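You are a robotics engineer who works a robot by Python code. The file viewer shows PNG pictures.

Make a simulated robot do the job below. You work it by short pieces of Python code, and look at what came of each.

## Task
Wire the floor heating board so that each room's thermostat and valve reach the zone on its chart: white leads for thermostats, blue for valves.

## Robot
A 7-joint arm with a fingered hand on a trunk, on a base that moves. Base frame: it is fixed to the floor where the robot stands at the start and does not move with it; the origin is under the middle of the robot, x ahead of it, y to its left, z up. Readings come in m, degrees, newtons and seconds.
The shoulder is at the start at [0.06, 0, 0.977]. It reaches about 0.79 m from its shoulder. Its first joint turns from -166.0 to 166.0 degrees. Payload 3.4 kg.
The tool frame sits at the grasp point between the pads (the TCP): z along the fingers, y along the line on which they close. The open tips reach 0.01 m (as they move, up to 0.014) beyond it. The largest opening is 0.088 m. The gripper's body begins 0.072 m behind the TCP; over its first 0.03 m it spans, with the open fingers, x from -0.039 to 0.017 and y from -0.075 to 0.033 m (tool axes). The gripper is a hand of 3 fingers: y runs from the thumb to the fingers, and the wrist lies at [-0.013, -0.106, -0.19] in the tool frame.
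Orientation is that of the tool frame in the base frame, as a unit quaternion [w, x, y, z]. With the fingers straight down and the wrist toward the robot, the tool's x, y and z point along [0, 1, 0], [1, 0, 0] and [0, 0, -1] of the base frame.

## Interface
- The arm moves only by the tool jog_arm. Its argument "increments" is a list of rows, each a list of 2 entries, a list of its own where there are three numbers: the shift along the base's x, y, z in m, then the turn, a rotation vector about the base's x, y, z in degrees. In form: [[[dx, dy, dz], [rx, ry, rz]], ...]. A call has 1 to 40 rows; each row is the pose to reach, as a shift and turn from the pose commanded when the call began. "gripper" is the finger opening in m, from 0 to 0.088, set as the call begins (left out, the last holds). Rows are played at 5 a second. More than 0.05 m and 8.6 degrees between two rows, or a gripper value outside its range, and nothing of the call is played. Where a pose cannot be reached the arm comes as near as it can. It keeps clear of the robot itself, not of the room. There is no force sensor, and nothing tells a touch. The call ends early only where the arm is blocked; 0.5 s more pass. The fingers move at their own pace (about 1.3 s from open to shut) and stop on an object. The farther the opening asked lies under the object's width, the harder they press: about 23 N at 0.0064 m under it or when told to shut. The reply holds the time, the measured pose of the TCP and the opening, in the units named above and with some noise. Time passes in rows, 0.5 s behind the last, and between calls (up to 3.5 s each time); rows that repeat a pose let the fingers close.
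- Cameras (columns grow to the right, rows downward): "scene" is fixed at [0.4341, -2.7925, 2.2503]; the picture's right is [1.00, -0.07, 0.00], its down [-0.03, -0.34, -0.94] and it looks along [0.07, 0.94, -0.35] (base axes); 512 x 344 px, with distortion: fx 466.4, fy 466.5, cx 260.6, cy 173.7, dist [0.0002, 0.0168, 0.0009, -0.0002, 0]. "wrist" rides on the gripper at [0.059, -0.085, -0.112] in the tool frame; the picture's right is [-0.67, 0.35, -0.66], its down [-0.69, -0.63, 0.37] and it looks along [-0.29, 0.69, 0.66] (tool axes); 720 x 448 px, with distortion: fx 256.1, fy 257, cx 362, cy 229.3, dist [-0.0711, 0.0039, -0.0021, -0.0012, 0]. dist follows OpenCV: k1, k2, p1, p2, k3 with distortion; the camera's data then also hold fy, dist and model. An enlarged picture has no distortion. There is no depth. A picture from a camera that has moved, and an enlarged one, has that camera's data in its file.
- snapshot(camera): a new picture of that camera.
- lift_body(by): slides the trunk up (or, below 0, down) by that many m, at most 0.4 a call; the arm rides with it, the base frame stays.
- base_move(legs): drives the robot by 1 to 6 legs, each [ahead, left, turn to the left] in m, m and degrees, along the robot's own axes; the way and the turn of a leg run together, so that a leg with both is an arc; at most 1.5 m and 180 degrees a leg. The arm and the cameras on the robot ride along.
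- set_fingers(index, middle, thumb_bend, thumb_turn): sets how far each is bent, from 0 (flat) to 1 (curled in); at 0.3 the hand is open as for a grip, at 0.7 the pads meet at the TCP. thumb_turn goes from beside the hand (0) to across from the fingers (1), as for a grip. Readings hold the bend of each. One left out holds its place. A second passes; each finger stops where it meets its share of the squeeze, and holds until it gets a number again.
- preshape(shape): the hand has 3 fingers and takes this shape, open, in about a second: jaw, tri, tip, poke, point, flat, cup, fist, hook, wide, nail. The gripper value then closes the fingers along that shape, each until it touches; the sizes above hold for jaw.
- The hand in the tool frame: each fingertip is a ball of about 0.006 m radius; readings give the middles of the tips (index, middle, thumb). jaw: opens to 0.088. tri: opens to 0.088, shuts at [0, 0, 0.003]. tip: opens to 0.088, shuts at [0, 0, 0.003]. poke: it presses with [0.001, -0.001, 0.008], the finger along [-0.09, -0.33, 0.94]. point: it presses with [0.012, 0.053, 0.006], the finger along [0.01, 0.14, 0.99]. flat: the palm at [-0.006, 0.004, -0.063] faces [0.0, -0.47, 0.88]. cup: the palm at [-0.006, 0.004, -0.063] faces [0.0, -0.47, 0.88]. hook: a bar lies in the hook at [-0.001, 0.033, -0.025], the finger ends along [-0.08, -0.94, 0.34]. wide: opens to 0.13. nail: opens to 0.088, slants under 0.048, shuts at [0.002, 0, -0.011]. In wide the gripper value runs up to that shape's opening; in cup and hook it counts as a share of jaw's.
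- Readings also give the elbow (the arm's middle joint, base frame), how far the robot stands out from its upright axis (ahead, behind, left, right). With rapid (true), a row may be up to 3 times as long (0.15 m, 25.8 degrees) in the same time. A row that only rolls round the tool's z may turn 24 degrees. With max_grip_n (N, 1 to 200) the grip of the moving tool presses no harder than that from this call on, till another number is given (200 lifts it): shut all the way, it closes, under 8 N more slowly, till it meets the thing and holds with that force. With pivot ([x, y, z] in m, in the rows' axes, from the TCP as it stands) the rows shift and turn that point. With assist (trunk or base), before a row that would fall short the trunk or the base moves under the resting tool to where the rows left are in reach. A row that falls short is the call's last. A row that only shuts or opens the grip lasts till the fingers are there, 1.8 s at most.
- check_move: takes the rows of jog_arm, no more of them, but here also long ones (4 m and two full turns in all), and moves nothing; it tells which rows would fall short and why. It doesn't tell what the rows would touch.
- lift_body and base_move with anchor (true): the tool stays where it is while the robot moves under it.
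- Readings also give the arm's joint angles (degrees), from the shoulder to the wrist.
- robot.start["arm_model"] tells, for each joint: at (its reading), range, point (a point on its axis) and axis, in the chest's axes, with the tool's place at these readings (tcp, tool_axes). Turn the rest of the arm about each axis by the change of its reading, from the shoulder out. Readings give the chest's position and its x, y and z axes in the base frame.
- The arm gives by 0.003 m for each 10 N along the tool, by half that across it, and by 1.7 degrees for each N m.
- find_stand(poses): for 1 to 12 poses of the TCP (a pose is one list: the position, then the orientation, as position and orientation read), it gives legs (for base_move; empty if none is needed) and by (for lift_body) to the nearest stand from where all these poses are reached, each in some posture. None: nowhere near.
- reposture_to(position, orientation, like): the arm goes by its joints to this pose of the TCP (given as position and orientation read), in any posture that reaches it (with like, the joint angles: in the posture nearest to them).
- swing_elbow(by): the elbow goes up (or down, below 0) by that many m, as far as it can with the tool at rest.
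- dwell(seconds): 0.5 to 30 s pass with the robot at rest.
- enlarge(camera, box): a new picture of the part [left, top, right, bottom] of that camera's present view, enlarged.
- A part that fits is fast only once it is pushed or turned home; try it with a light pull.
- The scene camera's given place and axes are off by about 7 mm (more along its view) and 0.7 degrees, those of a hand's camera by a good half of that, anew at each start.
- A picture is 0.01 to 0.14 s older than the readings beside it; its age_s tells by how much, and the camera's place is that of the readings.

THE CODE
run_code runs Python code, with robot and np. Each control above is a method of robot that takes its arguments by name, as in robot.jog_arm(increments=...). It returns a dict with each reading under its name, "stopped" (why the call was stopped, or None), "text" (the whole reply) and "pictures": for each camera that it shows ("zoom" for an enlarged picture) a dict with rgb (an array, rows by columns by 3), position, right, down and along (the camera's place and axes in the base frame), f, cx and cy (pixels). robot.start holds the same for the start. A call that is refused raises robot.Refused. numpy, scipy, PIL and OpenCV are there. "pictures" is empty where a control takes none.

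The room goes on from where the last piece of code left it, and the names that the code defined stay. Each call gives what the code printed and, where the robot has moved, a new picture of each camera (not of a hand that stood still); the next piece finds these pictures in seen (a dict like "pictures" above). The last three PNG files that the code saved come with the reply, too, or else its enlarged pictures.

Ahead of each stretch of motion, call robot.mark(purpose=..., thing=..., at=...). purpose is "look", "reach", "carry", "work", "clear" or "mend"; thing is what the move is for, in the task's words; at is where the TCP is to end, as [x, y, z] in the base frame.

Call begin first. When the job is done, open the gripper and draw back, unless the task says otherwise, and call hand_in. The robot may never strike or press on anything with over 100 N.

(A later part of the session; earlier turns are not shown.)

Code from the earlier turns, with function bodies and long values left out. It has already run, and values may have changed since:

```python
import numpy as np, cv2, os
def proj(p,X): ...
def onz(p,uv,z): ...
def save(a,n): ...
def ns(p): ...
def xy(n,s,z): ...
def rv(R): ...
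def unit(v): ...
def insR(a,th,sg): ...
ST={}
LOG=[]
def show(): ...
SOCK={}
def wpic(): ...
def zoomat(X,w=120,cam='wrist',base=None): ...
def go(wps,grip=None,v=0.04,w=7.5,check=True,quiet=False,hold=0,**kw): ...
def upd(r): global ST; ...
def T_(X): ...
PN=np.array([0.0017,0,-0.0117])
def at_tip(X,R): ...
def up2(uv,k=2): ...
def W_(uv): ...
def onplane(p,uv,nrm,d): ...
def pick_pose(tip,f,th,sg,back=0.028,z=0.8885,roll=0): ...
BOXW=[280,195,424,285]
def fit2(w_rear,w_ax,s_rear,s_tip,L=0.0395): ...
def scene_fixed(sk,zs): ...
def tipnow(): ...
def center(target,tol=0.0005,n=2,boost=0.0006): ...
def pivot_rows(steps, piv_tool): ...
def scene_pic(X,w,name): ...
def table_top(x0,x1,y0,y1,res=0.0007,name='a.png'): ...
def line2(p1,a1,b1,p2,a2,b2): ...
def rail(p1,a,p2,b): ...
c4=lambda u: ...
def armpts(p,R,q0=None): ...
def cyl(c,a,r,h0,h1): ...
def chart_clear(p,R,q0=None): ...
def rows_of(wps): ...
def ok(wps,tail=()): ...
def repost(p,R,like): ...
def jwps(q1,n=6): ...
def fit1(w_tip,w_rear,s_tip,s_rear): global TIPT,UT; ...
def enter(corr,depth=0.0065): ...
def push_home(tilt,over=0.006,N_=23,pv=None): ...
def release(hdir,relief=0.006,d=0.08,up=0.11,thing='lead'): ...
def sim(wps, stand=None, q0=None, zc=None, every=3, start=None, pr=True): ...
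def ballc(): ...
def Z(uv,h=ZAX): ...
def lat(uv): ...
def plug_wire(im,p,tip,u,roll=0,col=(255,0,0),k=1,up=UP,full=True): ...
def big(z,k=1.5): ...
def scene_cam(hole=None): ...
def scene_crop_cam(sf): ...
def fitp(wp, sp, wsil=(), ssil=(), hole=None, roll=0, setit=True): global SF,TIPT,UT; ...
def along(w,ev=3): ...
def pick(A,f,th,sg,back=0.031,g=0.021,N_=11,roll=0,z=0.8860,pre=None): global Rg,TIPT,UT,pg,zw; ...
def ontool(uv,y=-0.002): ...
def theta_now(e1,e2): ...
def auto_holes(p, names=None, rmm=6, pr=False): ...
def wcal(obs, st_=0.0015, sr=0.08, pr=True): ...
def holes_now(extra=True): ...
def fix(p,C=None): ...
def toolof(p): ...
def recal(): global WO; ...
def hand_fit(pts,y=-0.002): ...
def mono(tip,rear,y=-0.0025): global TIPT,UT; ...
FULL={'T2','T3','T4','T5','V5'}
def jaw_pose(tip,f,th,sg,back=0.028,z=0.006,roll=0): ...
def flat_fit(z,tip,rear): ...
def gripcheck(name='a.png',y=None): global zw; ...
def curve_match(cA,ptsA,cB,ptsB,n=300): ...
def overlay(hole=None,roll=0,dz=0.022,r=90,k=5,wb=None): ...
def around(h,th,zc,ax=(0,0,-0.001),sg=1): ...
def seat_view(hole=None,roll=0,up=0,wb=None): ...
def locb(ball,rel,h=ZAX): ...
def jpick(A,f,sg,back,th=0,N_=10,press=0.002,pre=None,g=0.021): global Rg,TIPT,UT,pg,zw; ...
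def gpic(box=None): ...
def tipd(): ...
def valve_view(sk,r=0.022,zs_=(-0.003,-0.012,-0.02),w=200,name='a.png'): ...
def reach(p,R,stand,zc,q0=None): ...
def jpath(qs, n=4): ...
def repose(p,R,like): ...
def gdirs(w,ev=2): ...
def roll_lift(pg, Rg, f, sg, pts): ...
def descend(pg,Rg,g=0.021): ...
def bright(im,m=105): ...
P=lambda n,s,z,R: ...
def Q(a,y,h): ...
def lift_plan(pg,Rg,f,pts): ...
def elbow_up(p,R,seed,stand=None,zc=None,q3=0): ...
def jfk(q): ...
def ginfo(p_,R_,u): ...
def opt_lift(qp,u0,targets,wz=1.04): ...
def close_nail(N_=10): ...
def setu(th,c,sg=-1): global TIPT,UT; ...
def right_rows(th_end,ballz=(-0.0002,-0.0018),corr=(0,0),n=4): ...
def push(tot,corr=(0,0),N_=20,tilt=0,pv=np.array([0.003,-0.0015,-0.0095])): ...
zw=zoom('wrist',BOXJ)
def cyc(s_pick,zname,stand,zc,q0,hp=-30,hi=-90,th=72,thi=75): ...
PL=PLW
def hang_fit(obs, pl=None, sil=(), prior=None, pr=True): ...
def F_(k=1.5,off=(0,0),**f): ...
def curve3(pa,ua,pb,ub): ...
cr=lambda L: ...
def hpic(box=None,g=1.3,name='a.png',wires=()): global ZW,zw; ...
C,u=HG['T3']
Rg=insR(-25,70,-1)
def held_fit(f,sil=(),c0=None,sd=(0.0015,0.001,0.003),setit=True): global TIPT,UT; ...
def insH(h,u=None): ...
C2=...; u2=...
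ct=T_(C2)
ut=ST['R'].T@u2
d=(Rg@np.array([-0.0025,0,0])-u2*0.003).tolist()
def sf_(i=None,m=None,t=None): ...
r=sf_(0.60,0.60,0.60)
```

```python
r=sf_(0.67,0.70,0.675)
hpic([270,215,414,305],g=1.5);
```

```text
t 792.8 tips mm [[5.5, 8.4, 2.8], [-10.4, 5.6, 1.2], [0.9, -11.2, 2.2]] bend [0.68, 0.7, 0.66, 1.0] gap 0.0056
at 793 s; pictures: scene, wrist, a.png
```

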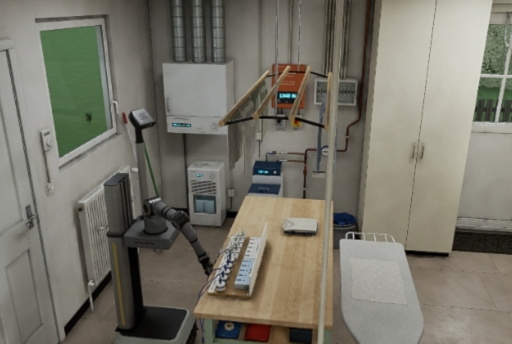

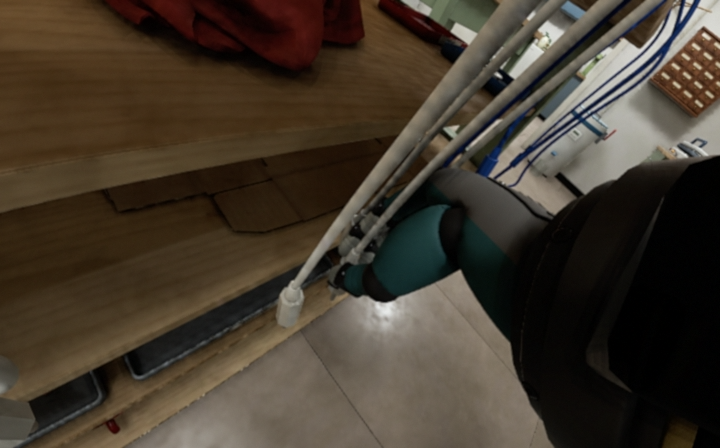

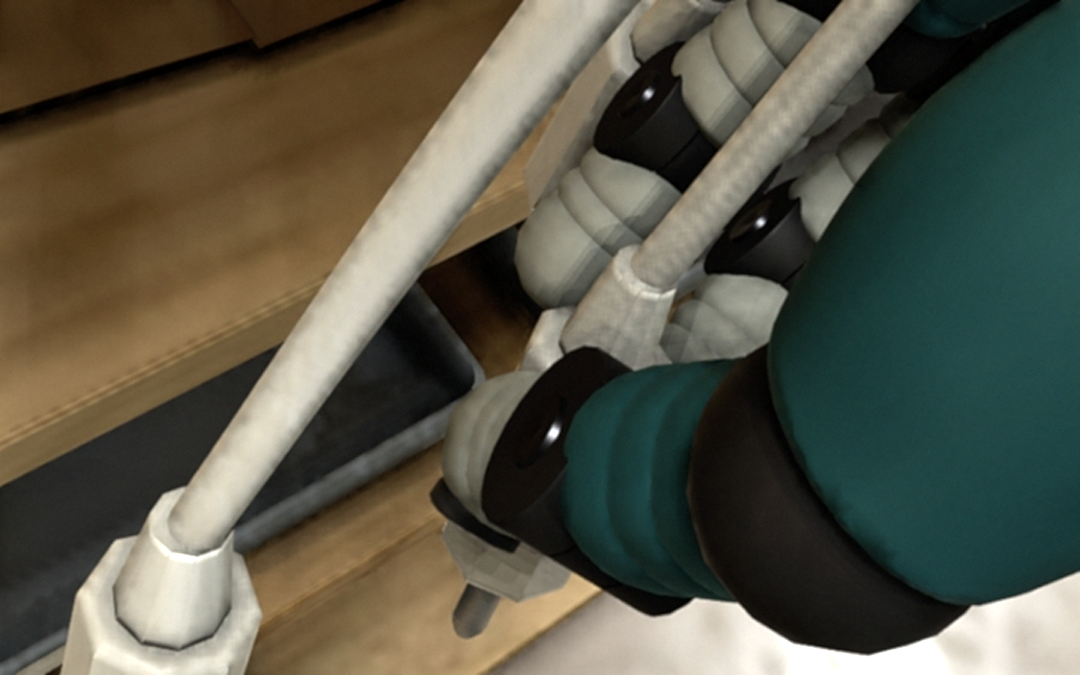

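```python
held_fit(F_(rel=(645,272),ball=(467,622)),c0=[-0.0005,-0.0005,0.004],sd=(0.001,0.001,0.003))
hpic([270,215,414,305],g=1.5,name='b.png');
```

```text
C tool [-5.1 -3.  10.5] u [-0.428 -0.196  0.882] th 64.1 sd [0.46 0.69 0.93 0.01 0.01 0.01] cost 5.2
at 796 s; pictures: a.png, b.png
```

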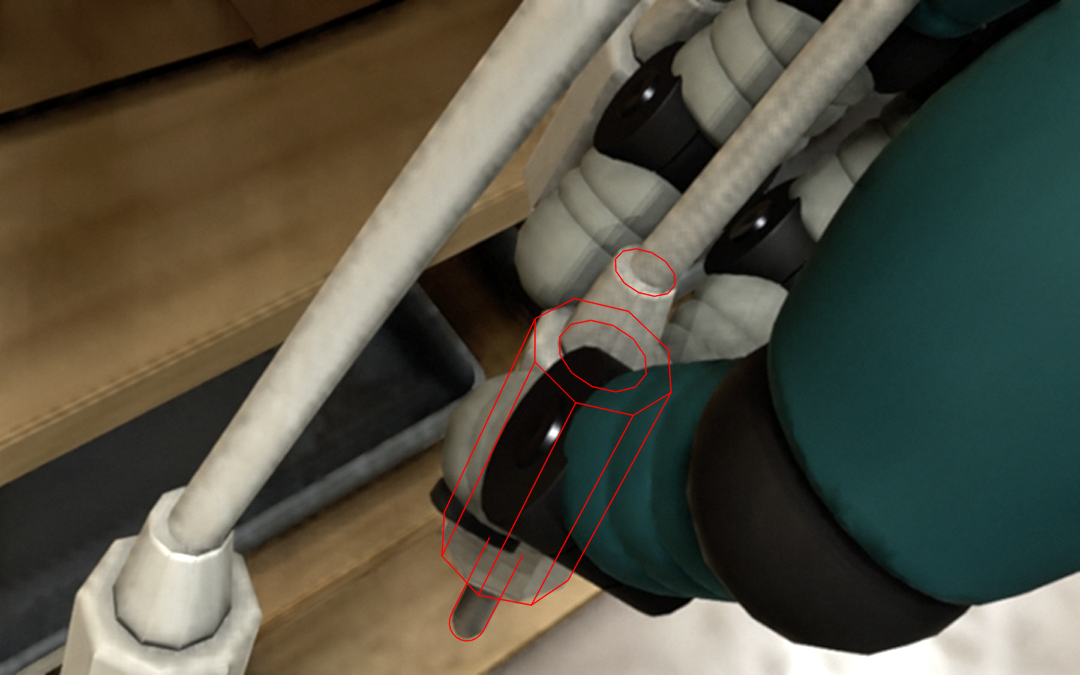

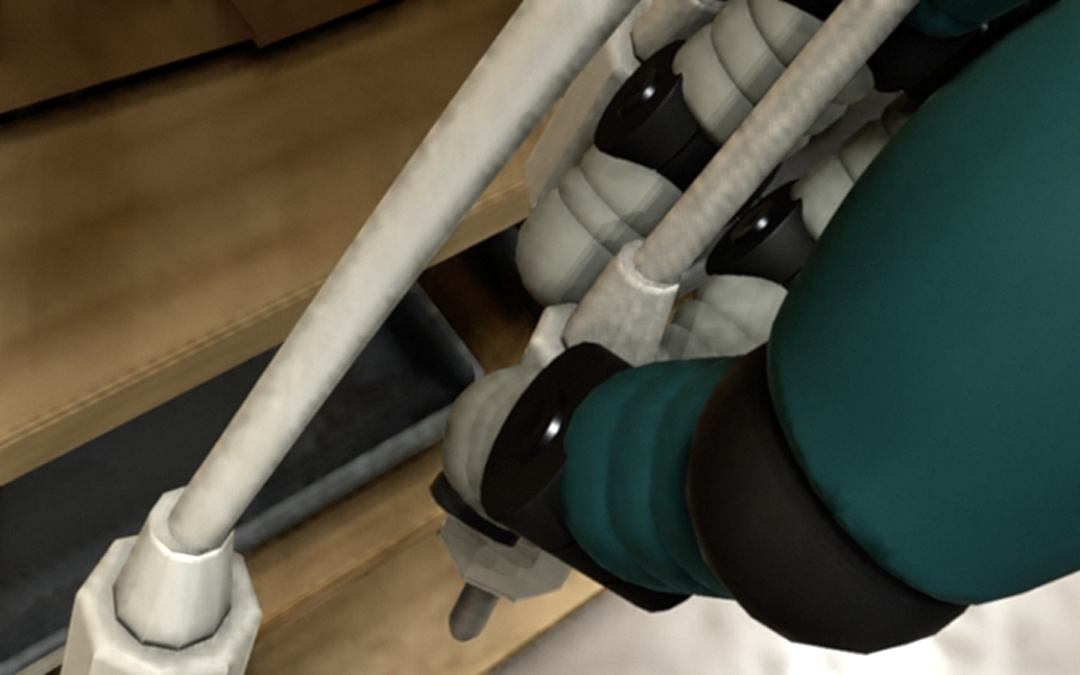

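```python
UT=unit([-0.43,-0.15,0.89]);TIPT=np.array([-0.004,-0.002,0.008])+UT*0.0265
sk=SOCK['ZT1'];Ri=insH(-80);ph=at_tip(sk+[0,0,0.025],Ri)
robot.mark(purpose='carry',thing='white lead from the LOUNGE thermostat to thermostat zone 1',at=at_tip(sk-[0,0,0.0135],Ri).tolist())
w=[(xy(0.41,-0.315,0.69),Rg),(xy(0.385,-0.33,0.88),insR(-30,70,-1)),(xy(0.46,-0.33,1.09),insR(-55,70,-1)),(xy(0.60,-0.26,1.13),insH(-75)),(ph+[0,0,0.04],Ri),(ph,Ri)]
go(w,v=0.035)
hpic([270,215,414,305],g=1.2,name='a.png');s=scene_pic(sk+xy(-0.04,-0.02,0.05),70,'b.png')
```

```text
t 802.6 stop None tcp ns [ 0.66   -0.2095  0.9894] gap 0.0049 q [20.1, 45.5, 13.1, 72.6, 41.7, 22.0, -31.0] elbow [ 0.22 -0.24  1.25] base [-0.034 -0.175] -0.2
  tips [[0.0048, 0.0069, 0.0027], [-0.0076, 0.0101, 0.0056], [-0.0019, -0.012, 0.0038]] bend [0.69, 0.65, 0.69, 1.0] out [0.727, 0.279, 0.262, 0.266]
  err mm [ 0.6 -0.9 -1.3] deg [ 0.21  0.43 -0.34] rows 26
at 803 s; pictures: scene, wrist, a.png, b.png
```

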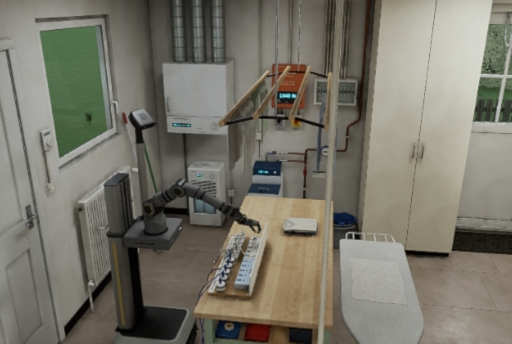

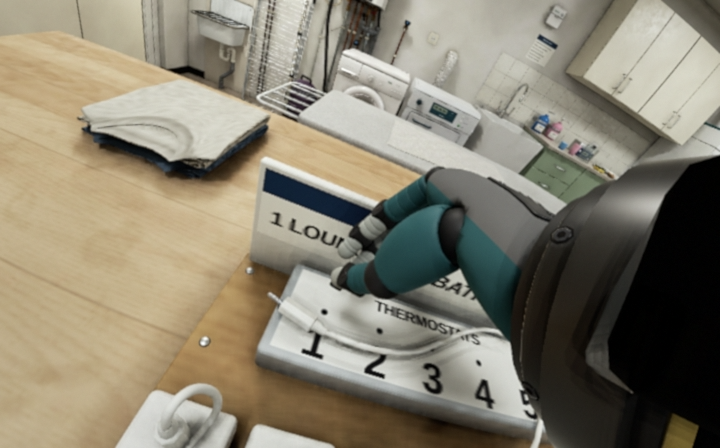

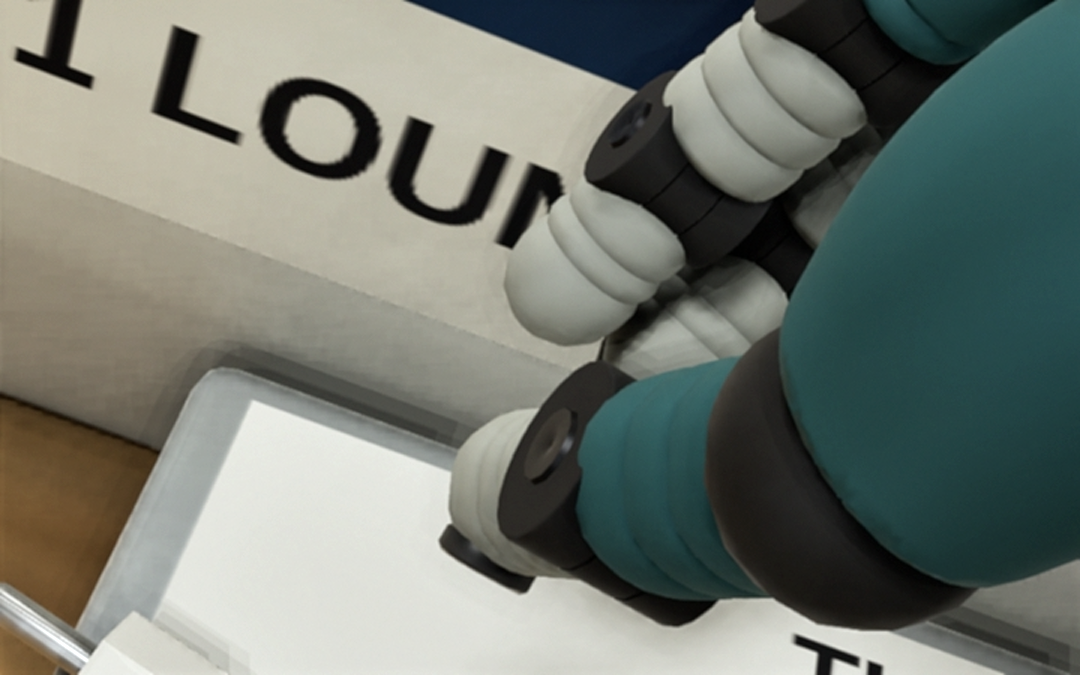

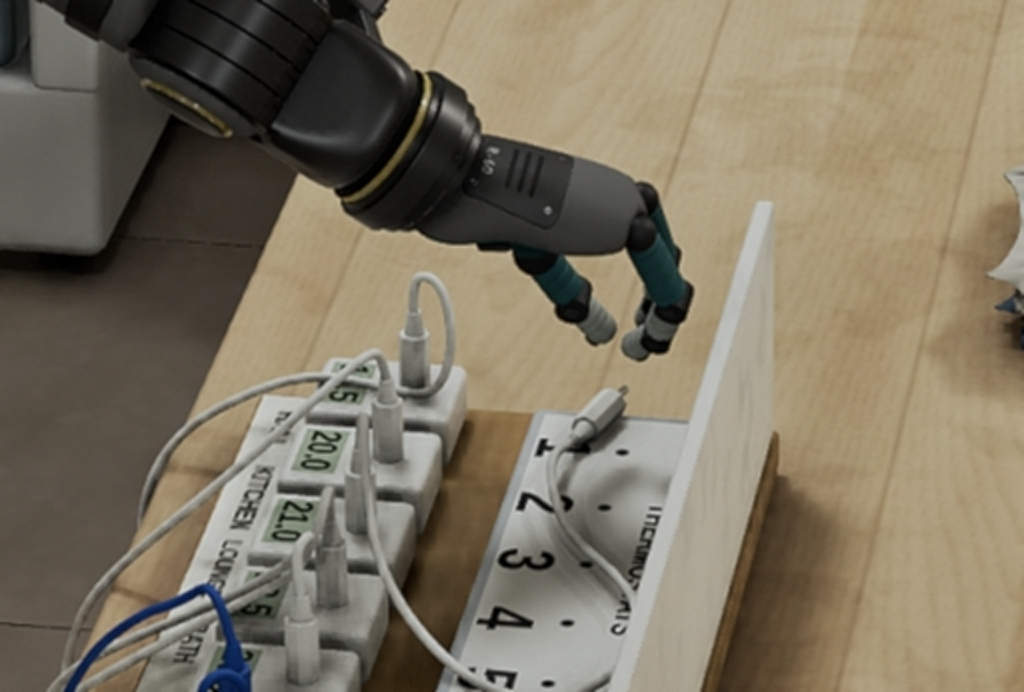

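```python
w=wpic();save(big(w,2),'a.png');s=scene_pic(xy(0.62,-0.3,0.95),80,'b.png')
```

```text
at 807 s; pictures: a.png, b.png
```

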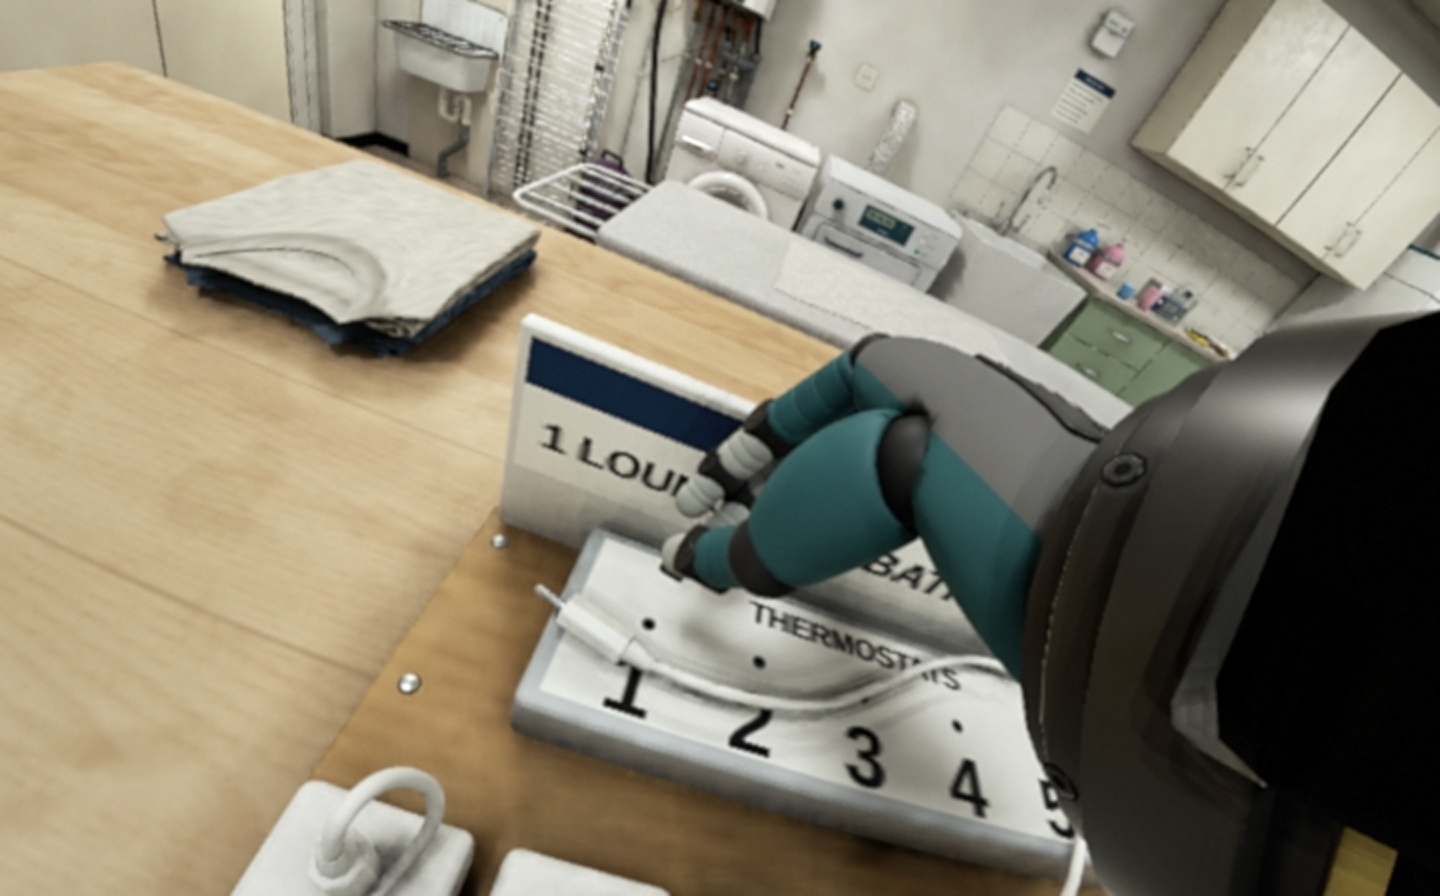

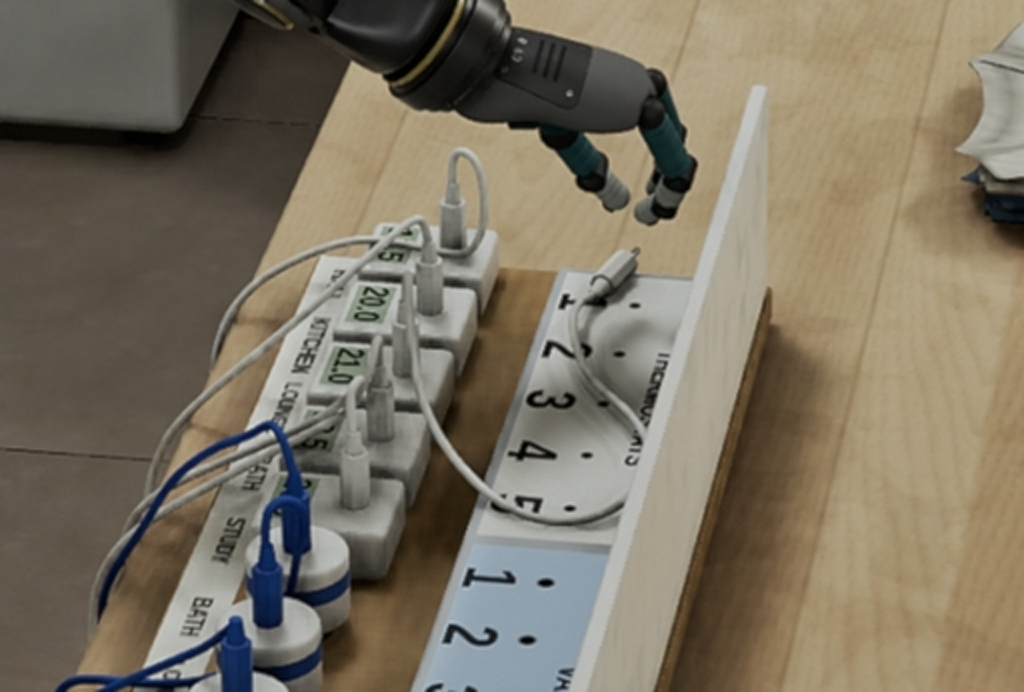

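```python
c=robot.check_move(increments=[[[0,0,0],[0,0,0]]]);print(c['text'])
import re
P=np.array(eval(re.search(r'\[\[.*\]\]',c['text']).group(0)));print([T_(p).tolist() for p in P])
hpic([270,215,414,305],g=1.2,name='a.png')
hpic([245,270,389,360],g=1.0,name='b.png')
zs=zoomat(xy(0.648,-0.2,0.945),30,'scene');save(big(zs,2),'c.png')
for l in LOG[-12:]: print(l['time_s'],l['bend'],(np.array(l['fingertips'])*1e3).round(1).tolist())
```

```text
every row is in reach
fingertips at the last pose, as now bent (base frame): [[0.611, -0.341, 0.991], [0.605, -0.352, 0.985], [0.592, -0.339, 0.986]]
[[6.4, 8.3, 2.6], [-7.3, 6.2, 2.4], [0.5, -10.5, 2.4]]
736.2 [0.31, 0.35, 0.36, 0.98] [[5.3, 49.0, 1.8], [-8.3, 43.5, 4.4], [0.4, -47.8, 1.5]]
738.4 [0.3, 0.3, 0.34, 0.97] [[4.6, 49.6, 2.2], [-8.4, 49.3, 4.4], [-0.6, -49.9, 0.5]]
741.5 [0.54, 0.54, 0.53, 1.0] [[4.5, 22.1, 3.0], [-9.0, 24.1, 3.9], [-0.3, -23.4, 2.2]]
750.5 [0.58, 0.58, 0.58, 1.0] [[4.8, 18.4, 4.2], [-8.6, 18.6, 3.0], [-0.1, -18.9, 2.9]]
755.9 [0.58, 0.58, 0.58, 1.0] [[4.8, 18.4, 4.2], [-8.6, 18.6, 3.0], [-0.1, -19.9, 1.8]]
764.3 [0.71, 0.68, 0.66, 1.0] [[4.9, 2.7, 2.9], [-8.7, 7.8, 3.3], [0.4, -11.1, 2.1]]
773.0 [0.58, 0.59, 0.59, 1.0] [[5.0, 18.0, 3.2], [-9.0, 17.9, 2.9], [-0.1, -19.4, 1.4]]
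780.9 [0.59, 0.59, 0.59, 1.0] [[5.0, 18.0, 3.2], [-9.0, 17.9, 2.9], [-0.1, -19.4, 1.4]]
783.0 [0.71, 0.65, 0.67, 1.0] [[5.1, 4.1, 2.6], [-8.7, 11.0, 2.9], [1.2, -8.5, 1.9]]
787.9 [0.6, 0.59, 0.6, 1.0] [[5.0, 15.5, 4.5], [-9.2, 17.5, 4.1], [-1.1, -19.0, 2.5]]
792.8 [0.68, 0.7, 0.66, 1.0] [[5.5, 8.4, 2.8], [-10.4, 5.6, 1.2], [0.9, -11.2, 2.2]]
802.6 [0.69, 0.65, 0.69, 1.0] [[4.8, 6.9, 2.7], [-7.6, 10.1, 5.6], [-1.9, -12.0, 3.8]]
at 811 s; pictures: scene, wrist, a.png, b.png, c.png
```

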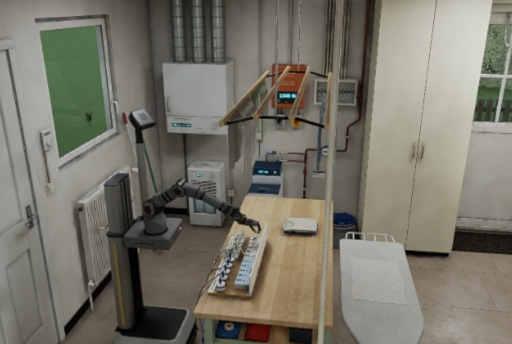

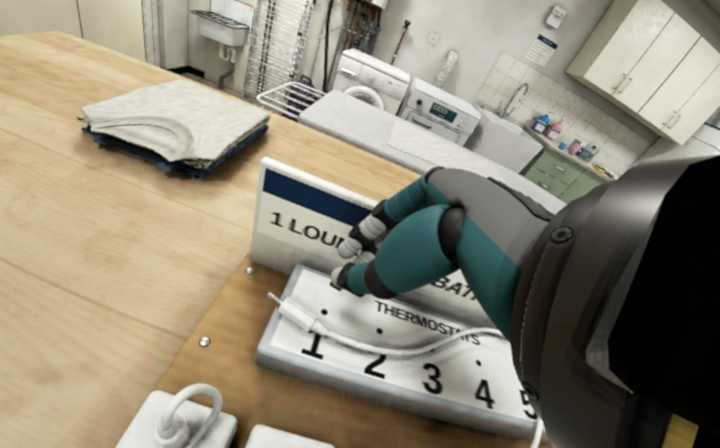

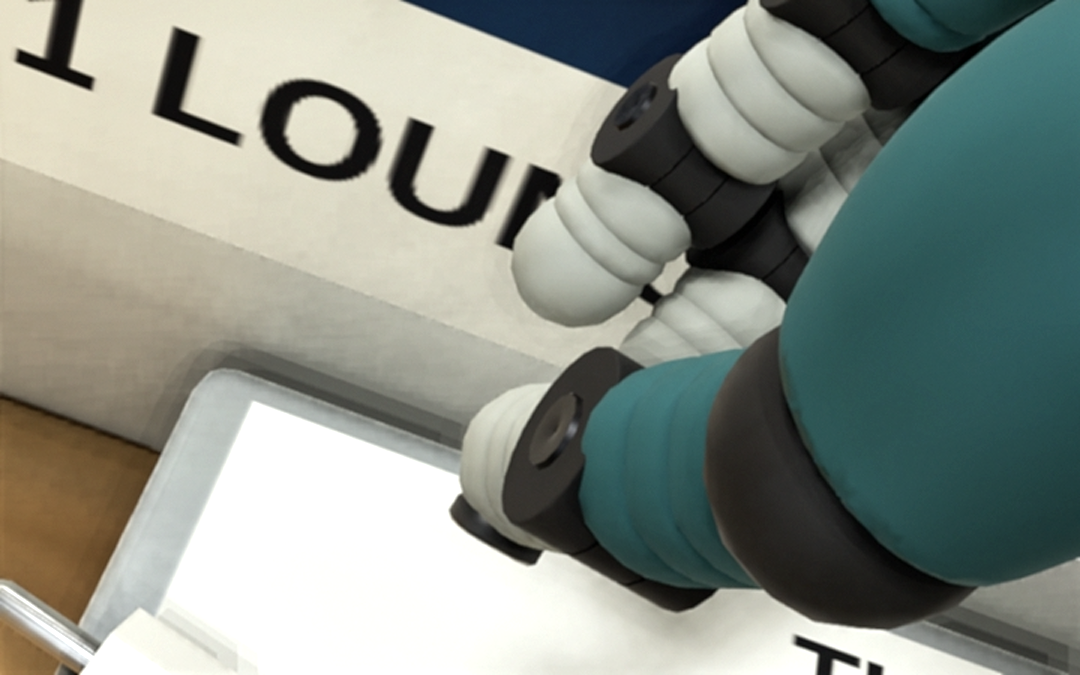

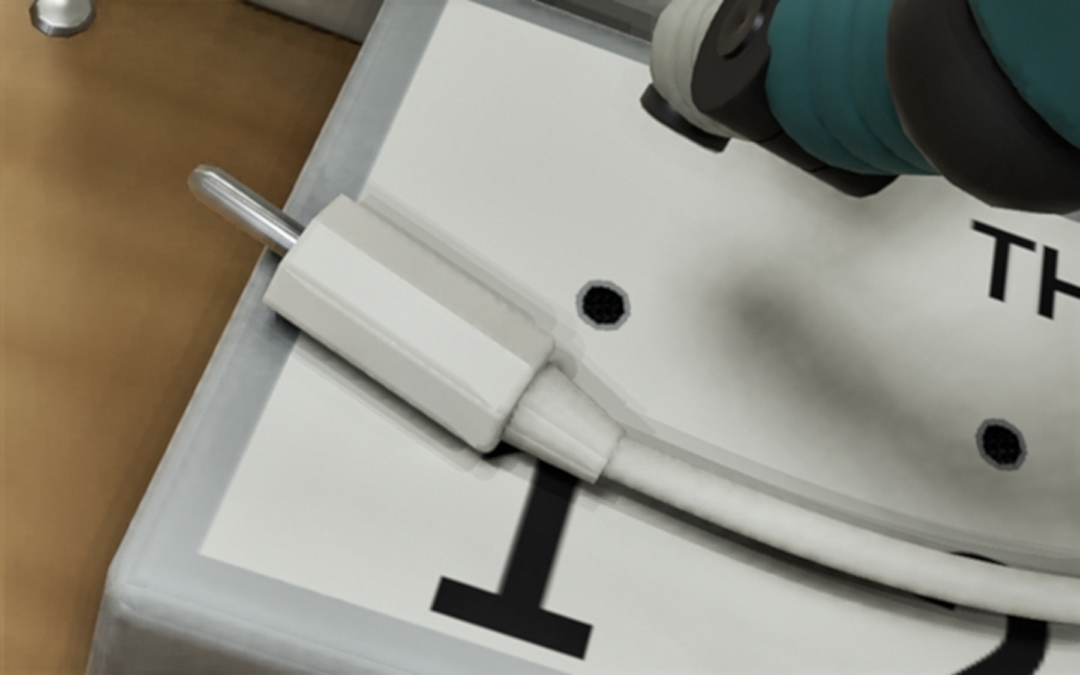

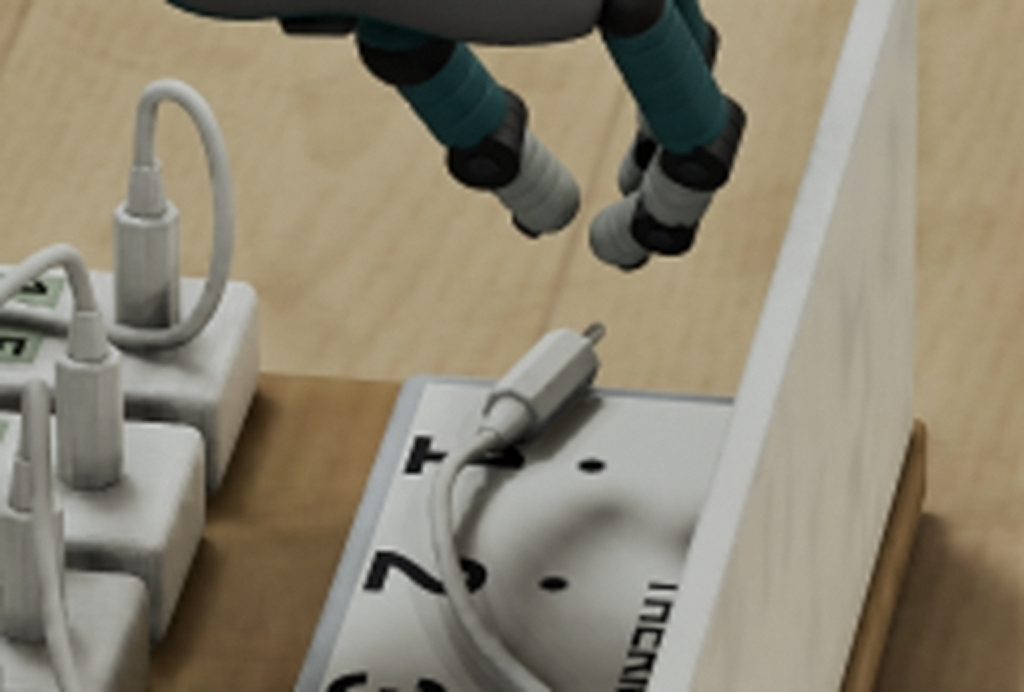

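```python
for l in LOG[-28:-12]: print(l['time_s'],l['shape'] if 'shape' in l else '',l['finger_gap'],l['bend'],(np.array(l['fingertips'])*1e3).round(1).tolist())
```

```text
677.5 nail 0.0073 [0.75, 1.0, 0.5, 1.0] [[2.8, 7.7, -11.0], [-7.3, -1.2, -49.7], [3.1, -11.7, -13.3]]
678.5 nail 0.0236 [0.71, 0.93, 0.5, 1.0] [[1.8, 17.3, -10.9], [-6.6, -2.9, -39.8], [1.3, -17.5, -11.4]]
680.5 nail 0.0228 [0.71, 0.93, 0.5, 1.0] [[2.7, 16.7, -10.7], [-6.6, -2.9, -39.8], [1.3, -17.5, -11.4]]
685.9 nail 0.0228 [0.71, 0.93, 0.5, 1.0] [[2.7, 16.7, -10.7], [-6.6, -2.9, -39.8], [1.3, -17.5, -11.4]]
688.5 nail 0.0228 [0.71, 0.93, 0.5, 1.0] [[2.7, 16.7, -10.7], [-6.6, -2.9, -39.8], [2.0, -18.4, -11.3]]
690.0 nail 0.0189 [0.71, 0.93, 0.5, 1.0] [[1.7, 15.0, -10.6], [-6.6, -2.9, -39.8], [0.0, -15.7, -12.5]]
691.9 nail 0.0087 [0.74, 0.98, 0.5, 1.0] [[2.9, 8.9, -11.0], [-7.1, -3.2, -45.8], [2.0, -10.9, -11.5]]
698.3 nail 0.0083 [0.74, 0.99, 0.5, 1.0] [[2.9, 8.9, -11.0], [-6.2, -2.3, -47.3], [1.9, -11.5, -11.0]]
707.2 nail 0.0084 [0.74, 0.99, 0.5, 1.0] [[2.8, 9.7, -10.2], [-6.9, -2.0, -47.3], [3.1, -12.1, -12.0]]
713.1 nail 0.0068 [0.74, 1.0, 0.5, 1.0] [[2.8, 9.7, -10.2], [-7.5, -2.3, -48.0], [2.2, -12.0, -11.6]]
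718.8 nail 0.0069 [0.74, 1.0, 0.5, 1.0] [[2.8, 9.7, -10.2], [-7.5, -2.3, -48.0], [2.2, -12.0, -11.6]]
724.0 nail 0.0069 [0.74, 1.0, 0.5, 1.0] [[2.8, 9.7, -10.2], [-7.5, -2.3, -48.0], [2.2, -12.0, -11.6]]
725.8 nail 0.0071 [0.74, 1.0, 0.5, 1.0] [[2.9, 8.1, -9.7], [-7.1, -1.9, -48.8], [1.7, -12.2, -12.8]]
727.2 nail 0.0072 [0.74, 1.0, 0.5, 1.0] [[2.9, 8.1, -9.7], [-7.1, -1.9, -48.8], [1.7, -10.8, -12.7]]
728.4 nail 0.0245 [0.7, 0.93, 0.5, 1.0] [[0.9, 18.0, -11.2], [-7.7, -3.0, -40.1], [1.6, -17.5, -10.8]]
731.2 nail 0.0226 [0.71, 0.93, 0.5, 1.0] [[1.8, 16.7, -9.8], [-7.7, -3.0, -40.1], [0.6, -17.5, -10.5]]
at 811 s; pictures: none, as the robot has not moved
```

```python
recal();hpic([245,270,389,360],g=1.0)
a=onz(ZW,W_((203,180)),0.9362);b=onz(ZW,W_((613,457)),0.9362);f=unit(a-b);A=a+f*PL['rp']
print(ns(a),ns(b),np.linalg.norm(a-b),ns(f))
save(plug_wire(big(zw),ZW,A,f,k=1.5),'a.png')
def handpts():
    rs=np.random.RandomState(1);out={}
    ha=np.array([0,0.6,0.8]);w=np.array([-0.013,-0.106,-0.19])
    out['ring']=cyl(w,ha,0.040,0.0,0.11);out['drum']=w+0.055*np.array([unit(v) for v in rs.randn(200,3)])
    out['cam']=np.array([0.058,-0.101,-0.124])+0.022*np.array([unit(v) for v in rs.randn(100,3)])
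    out['body']=np.array([[x,y,z] for x in np.linspace(-0.039,0.017,4) for y in np.linspace(-0.075,0.033,8) for z in(-0.072,-0.087,-0.102)])
    out['fing']=np.array([[x,y,z] for x in (-0.02,0,0.016) for y in (-0.044,-0.02,0.02,0.037) for z in(-0.07,-0.05,-0.035)])
    return out
HPTS=handpts()
def clearance(p,R,filled=None):
    res={}
    for nm,P in HPTS.items():
        Q=ns(p+P@R.T);d={}
        dn=np.maximum(np.abs(Q[:,0]-(0.707+(Q[:,1]+0.135)*0.0075))-0.004,0);ds=np.maximum(np.maximum(Q[:,1]+0.135,-0.718-Q[:,1]),0);dz=np.maximum(Q[:,2]-1.005,0)
        d['chart']=np.sqrt(dn**2+ds**2+dz**2).min()
        inb=(Q[:,0]>0.52)&(Q[:,0]<0.70)&(Q[:,1]<-0.125);d['floor']=(Q[:,2]-np.where(inb,0.935,0.895)).min()
        for k in (filled or FULL):
            c=ns(SOCK[k]);d[k]=np.sqrt((Q[:,0]-c[0])**2+(Q[:,1]-c[1])**2+np.maximum(Q[:,2]-c[2]-0.036,0)**2).min()-0.006
        k=min(d,key=d.get);res[nm]=(k,round(d[k]*1e3))
    return res
for th in(20,30,40,50):
    pg,Rg=pick_pose(A,f,th,1,0.029,0.9352);print(th,clearance(pg,Rg))
for th in(40,50,60,70):
    for h in(75,90):
        R_=insR(h,th,1);p_=sk+[0,0,0.016]-R_@PN;print('ins',th,h,clearance(p_,R_))
```

```text
wcal ['ZT1', 'ZT2', 'ZT4'] shift [-0.68  0.26 -0.14] sd [0.3  0.2  0.42] rot [-0.01  0.01  0.02] rms mm 0.04
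WO [-0.68  0.26 -0.14] 3
[ 0.6539 -0.1661  0.9362] [ 0.6399 -0.213   0.9362] 0.048900405771535996 [0.2877 0.9577 0.    ]
20 {'ring': ('T2', 24), 'drum': ('T2', 84), 'cam': ('T1', 73), 'body': ('T2', 17), 'fing': ('floor', 15)}
30 {'ring': ('T2', 18), 'drum': ('T3', 71), 'cam': ('T1', 76), 'body': ('T2', 11), 'fing': ('floor', 10)}
40 {'ring': ('T3', 5), 'drum': ('T3', 56), 'cam': ('T2', 76), 'body': ('T2', 8), 'fing': ('floor', 4)}
50 {'ring': ('T3', -3), 'drum': ('T3', 43), 'cam': ('T2', 68), 'body': ('T3', 1), 'fing': ('floor', -1)}
ins 40 75 {'ring': ('T1', 23), 'drum': ('T1', 67), 'cam': ('floor', 21), 'body': ('T1', 18), 'fing': ('chart', 9)}
ins 40 90 {'ring': ('T1', 32), 'drum': ('T1', 73), 'cam': ('T1', 43), 'body': ('chart', 11), 'fing': ('chart', 7)}
ins 50 75 {'ring': ('T1', 35), 'drum': ('T1', 79), 'cam': ('T1', 30), 'body': ('chart', 18), 'fing': ('chart', 8)}
ins 50 90 {'ring': ('T1', 39), 'drum': ('T1', 81), 'cam': ('T1', 44), 'body': ('chart', 11), 'fing': ('chart', 7)}
ins 60 75 {'ring': ('T2', 46), 'drum': ('T1', 92), 'cam': ('T1', 39), 'body': ('chart', 16), 'fing': ('chart', 6)}
ins 60 90 {'ring': ('T1', 47), 'drum': ('T1', 89), 'cam': ('T1', 48), 'body': ('chart', 11), 'fing': ('chart', 7)}
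ins 70 75 {'ring': ('T2', 49), 'drum': ('T2', 102), 'cam': ('T1', 50), 'body': ('chart', 13), 'fing': ('chart', 5)}
ins 70 90 {'ring': ('T2', 54), 'drum': ('T1', 99), 'cam': ('T1', 55), 'body': ('chart', 11), 'fing': ('chart', 7)}
at 815 s; pictures: a.png
```

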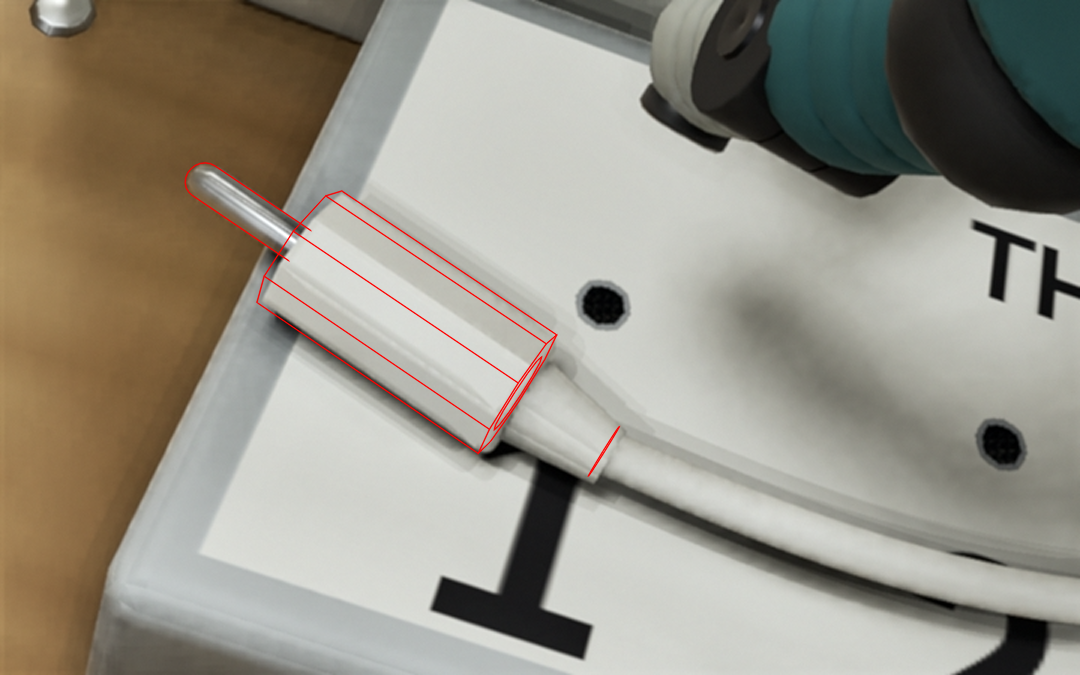

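```python
pg,Rg=pick_pose(A,f,32,1,0.028,0.9352)
robot.mark(purpose='mend',thing='dropped plug of the white lead from the LOUNGE thermostat',at=pg.tolist())
go([(pg+xy(-0.018,-0.012,0.075),Rg)])
upd(robot.preshape(shape='nail'))
go([(pg+xy(-0.008,-0.005,0.04),Rg),(pg+[0,0,0.015],Rg)],grip=0.021,v=0.008)
recal();hpic(BOXW,g=1.0);save(plug_wire(big(zw),ZW,A,f,k=1.5),'a.png');s=scene_pic(xy(0.62,-0.23,0.97),50,'b.png')
```

```text
t 816.6 stop None tcp ns [ 0.6297 -0.1986  1.0017] gap 0.0048 q [18.4, 39.1, 9.4, 79.6, 42.9, 25.7, -19.4] elbow [ 0.21 -0.23  1.27] base [-0.034 -0.175] -0.2
  tips [[0.0055, 0.0087, 0.0036], [-0.009, 0.0067, 0.0038], [-0.0018, -0.0101, 0.004]] bend [0.67, 0.69, 0.68, 1.0] out [0.698, 0.279, 0.262, 0.266]
  err mm [-0.   0.2  2.3] deg [ 0.01 -0.34  0.28] rows 4
t 820.2 stop None tcp ns [ 0.6469 -0.1866  0.9388] gap 0.0219 q [17.9, 49.1, 12.0, 75.3, 44.1, 19.9, -22.8] elbow [ 0.24 -0.24  1.24] base [-0.034 -0.175] -0.2
  tips [[0.0016, 0.0169, -0.0115], [-0.0079, -0.0031, -0.0387], [0.0026, -0.0171, -0.0118]] bend [0.71, 0.93, 0.5, 1.0] out [0.728, 0.279, 0.262, 0.266]
  err mm [-0.8  0.1 -0.6] deg [-0.07  0.19 -0.19] rows 11
WO [-0.68  0.26 -0.14] 0
at 821 s; pictures: scene, wrist, a.png, b.png
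```

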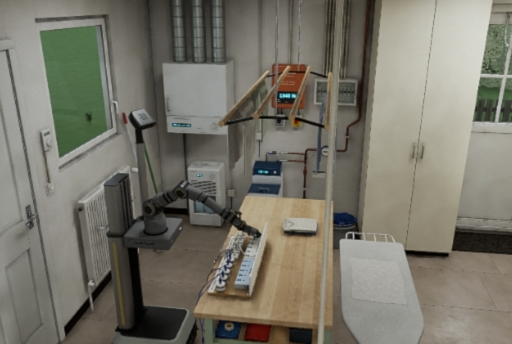

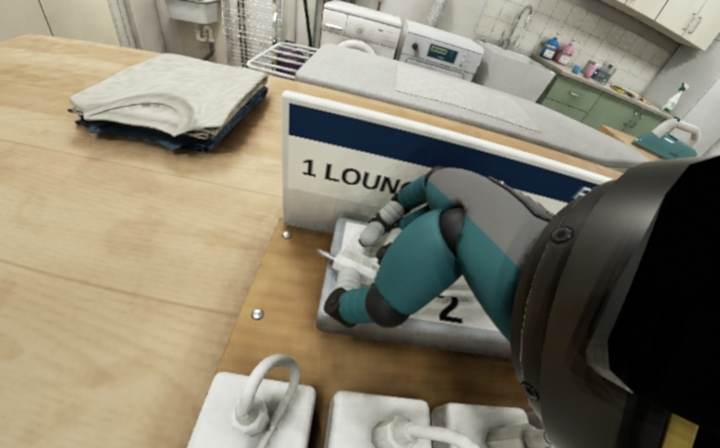

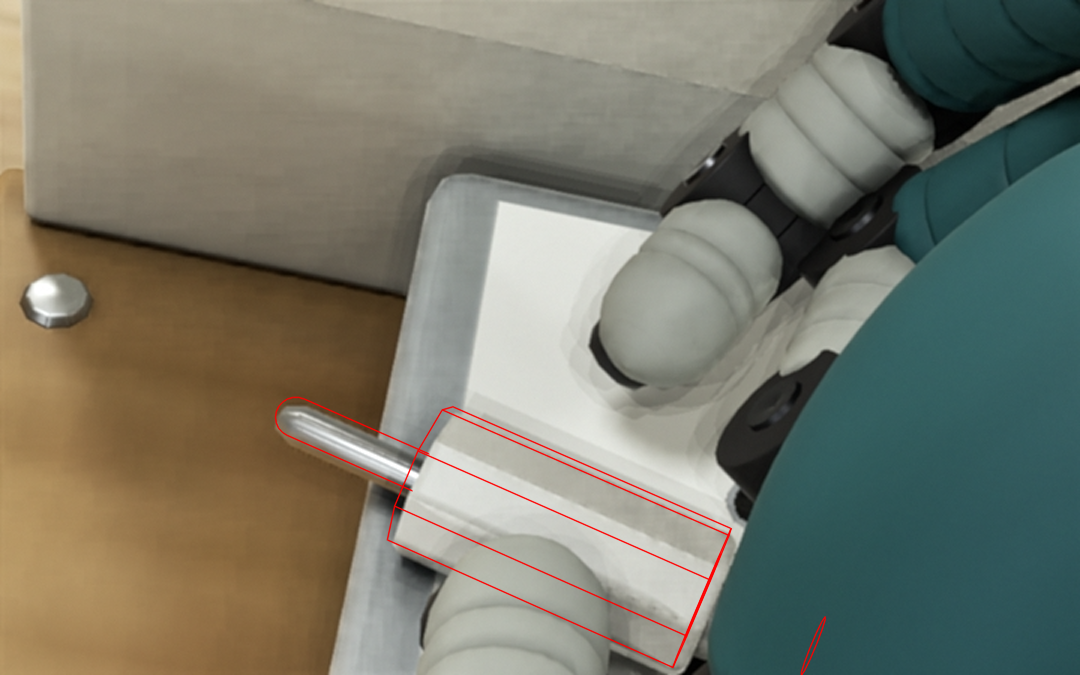

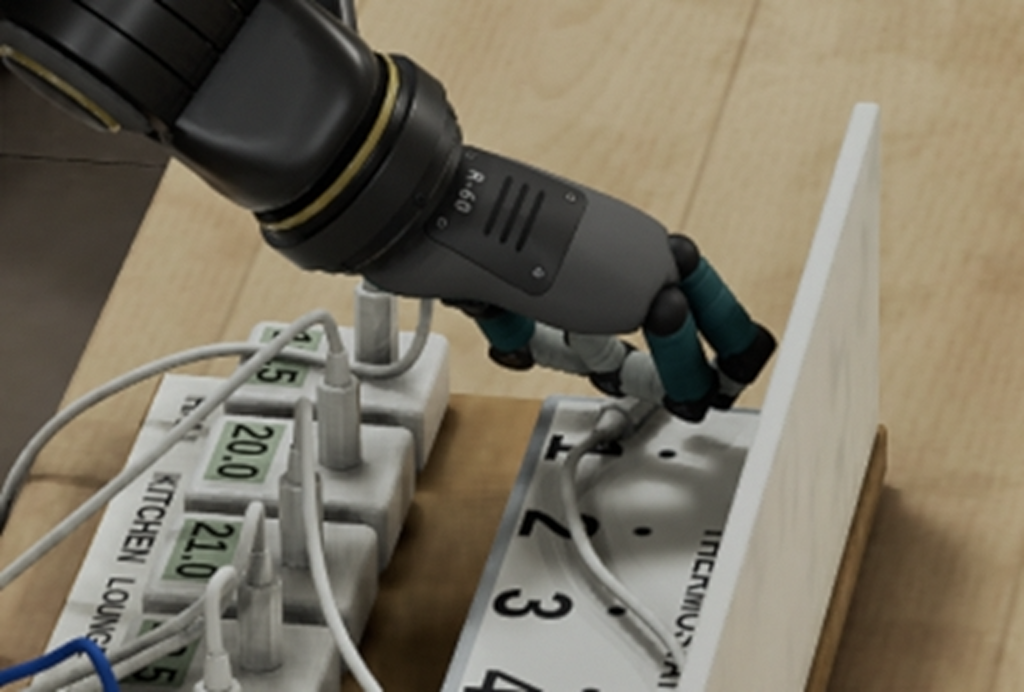

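```python
sfx=scene_fixed(sk,s);xv=ST['R'][:,0]
print('hole px',(proj(sfx,sk)[0]+0.5)*2)
for uv in[(777,345),(765,330)]:
    X=onplane(sfx,up2(uv),xv,ST['p']@xv+0.005);print(ns(X),T_(X))
pg=pg+xy(-0.0003,-0.0005,0)
rows=[[(pg-ST['p']+[0,0,d]).tolist(),np.degrees(rv(Rg@ST['R'].T)).tolist()] for d in(0.009,0.004,0.0005)]
upd(robot.jog_arm(increments=rows));show();print('pinch z',(ST['p']+ST['R']@PN)[2],T_(A-f*0.028))
hpic(BOXW,g=1.0);save(plug_wire(big(zw),ZW,A,f,k=1.5),'b.png')
assert abs(T_(A-f*0.028)[2]+11.7)<2.2
close_nail(10);hpic(BOXW,g=1.0);
```

```text
hole px [668.1566 455.7025]
[ 0.6912 -0.2153  0.9717] [  5.   50.8 -35.8]
[ 0.6881 -0.2183  0.9778] [  5.   48.7 -43.1]
t 825.5 stop None tcp ns [ 0.6465 -0.1886  0.9266] gap 0.0219 q [18.7, 51.0, 13.2, 74.7, 44.4, 18.8, -24.5] elbow [ 0.24 -0.24  1.23] base [-0.034 -0.175] -0.2
  tips [[0.0016, 0.0169, -0.0115], [-0.0077, -0.0027, -0.0396], [0.0026, -0.0171, -0.0118]] bend [0.71, 0.93, 0.5, 1.0] out [0.729, 0.279, 0.262, 0.266]
pinch z 0.9374104164567457 [ 2.8  0.7 -9.6]
t 827.3 stop None tcp ns [ 0.647  -0.187   0.9258] gap 0.012 q [18.9, 50.7, 13.4, 75.3, 44.5, 18.6, -24.6] elbow [ 0.24 -0.24  1.23] base [-0.034 -0.175] -0.2
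  tips [[0.0027, 0.0084, -0.0107], [-0.008, -0.003, -0.0414], [0.002, -0.014, -0.0118]] bend [0.74, 0.94, 0.5, 1.0] out [0.723, 0.279, 0.262, 0.266]
22.4 [  1.8   0.7 -11.1]
at 827 s; pictures: scene, wrist, b.png, a.png
```

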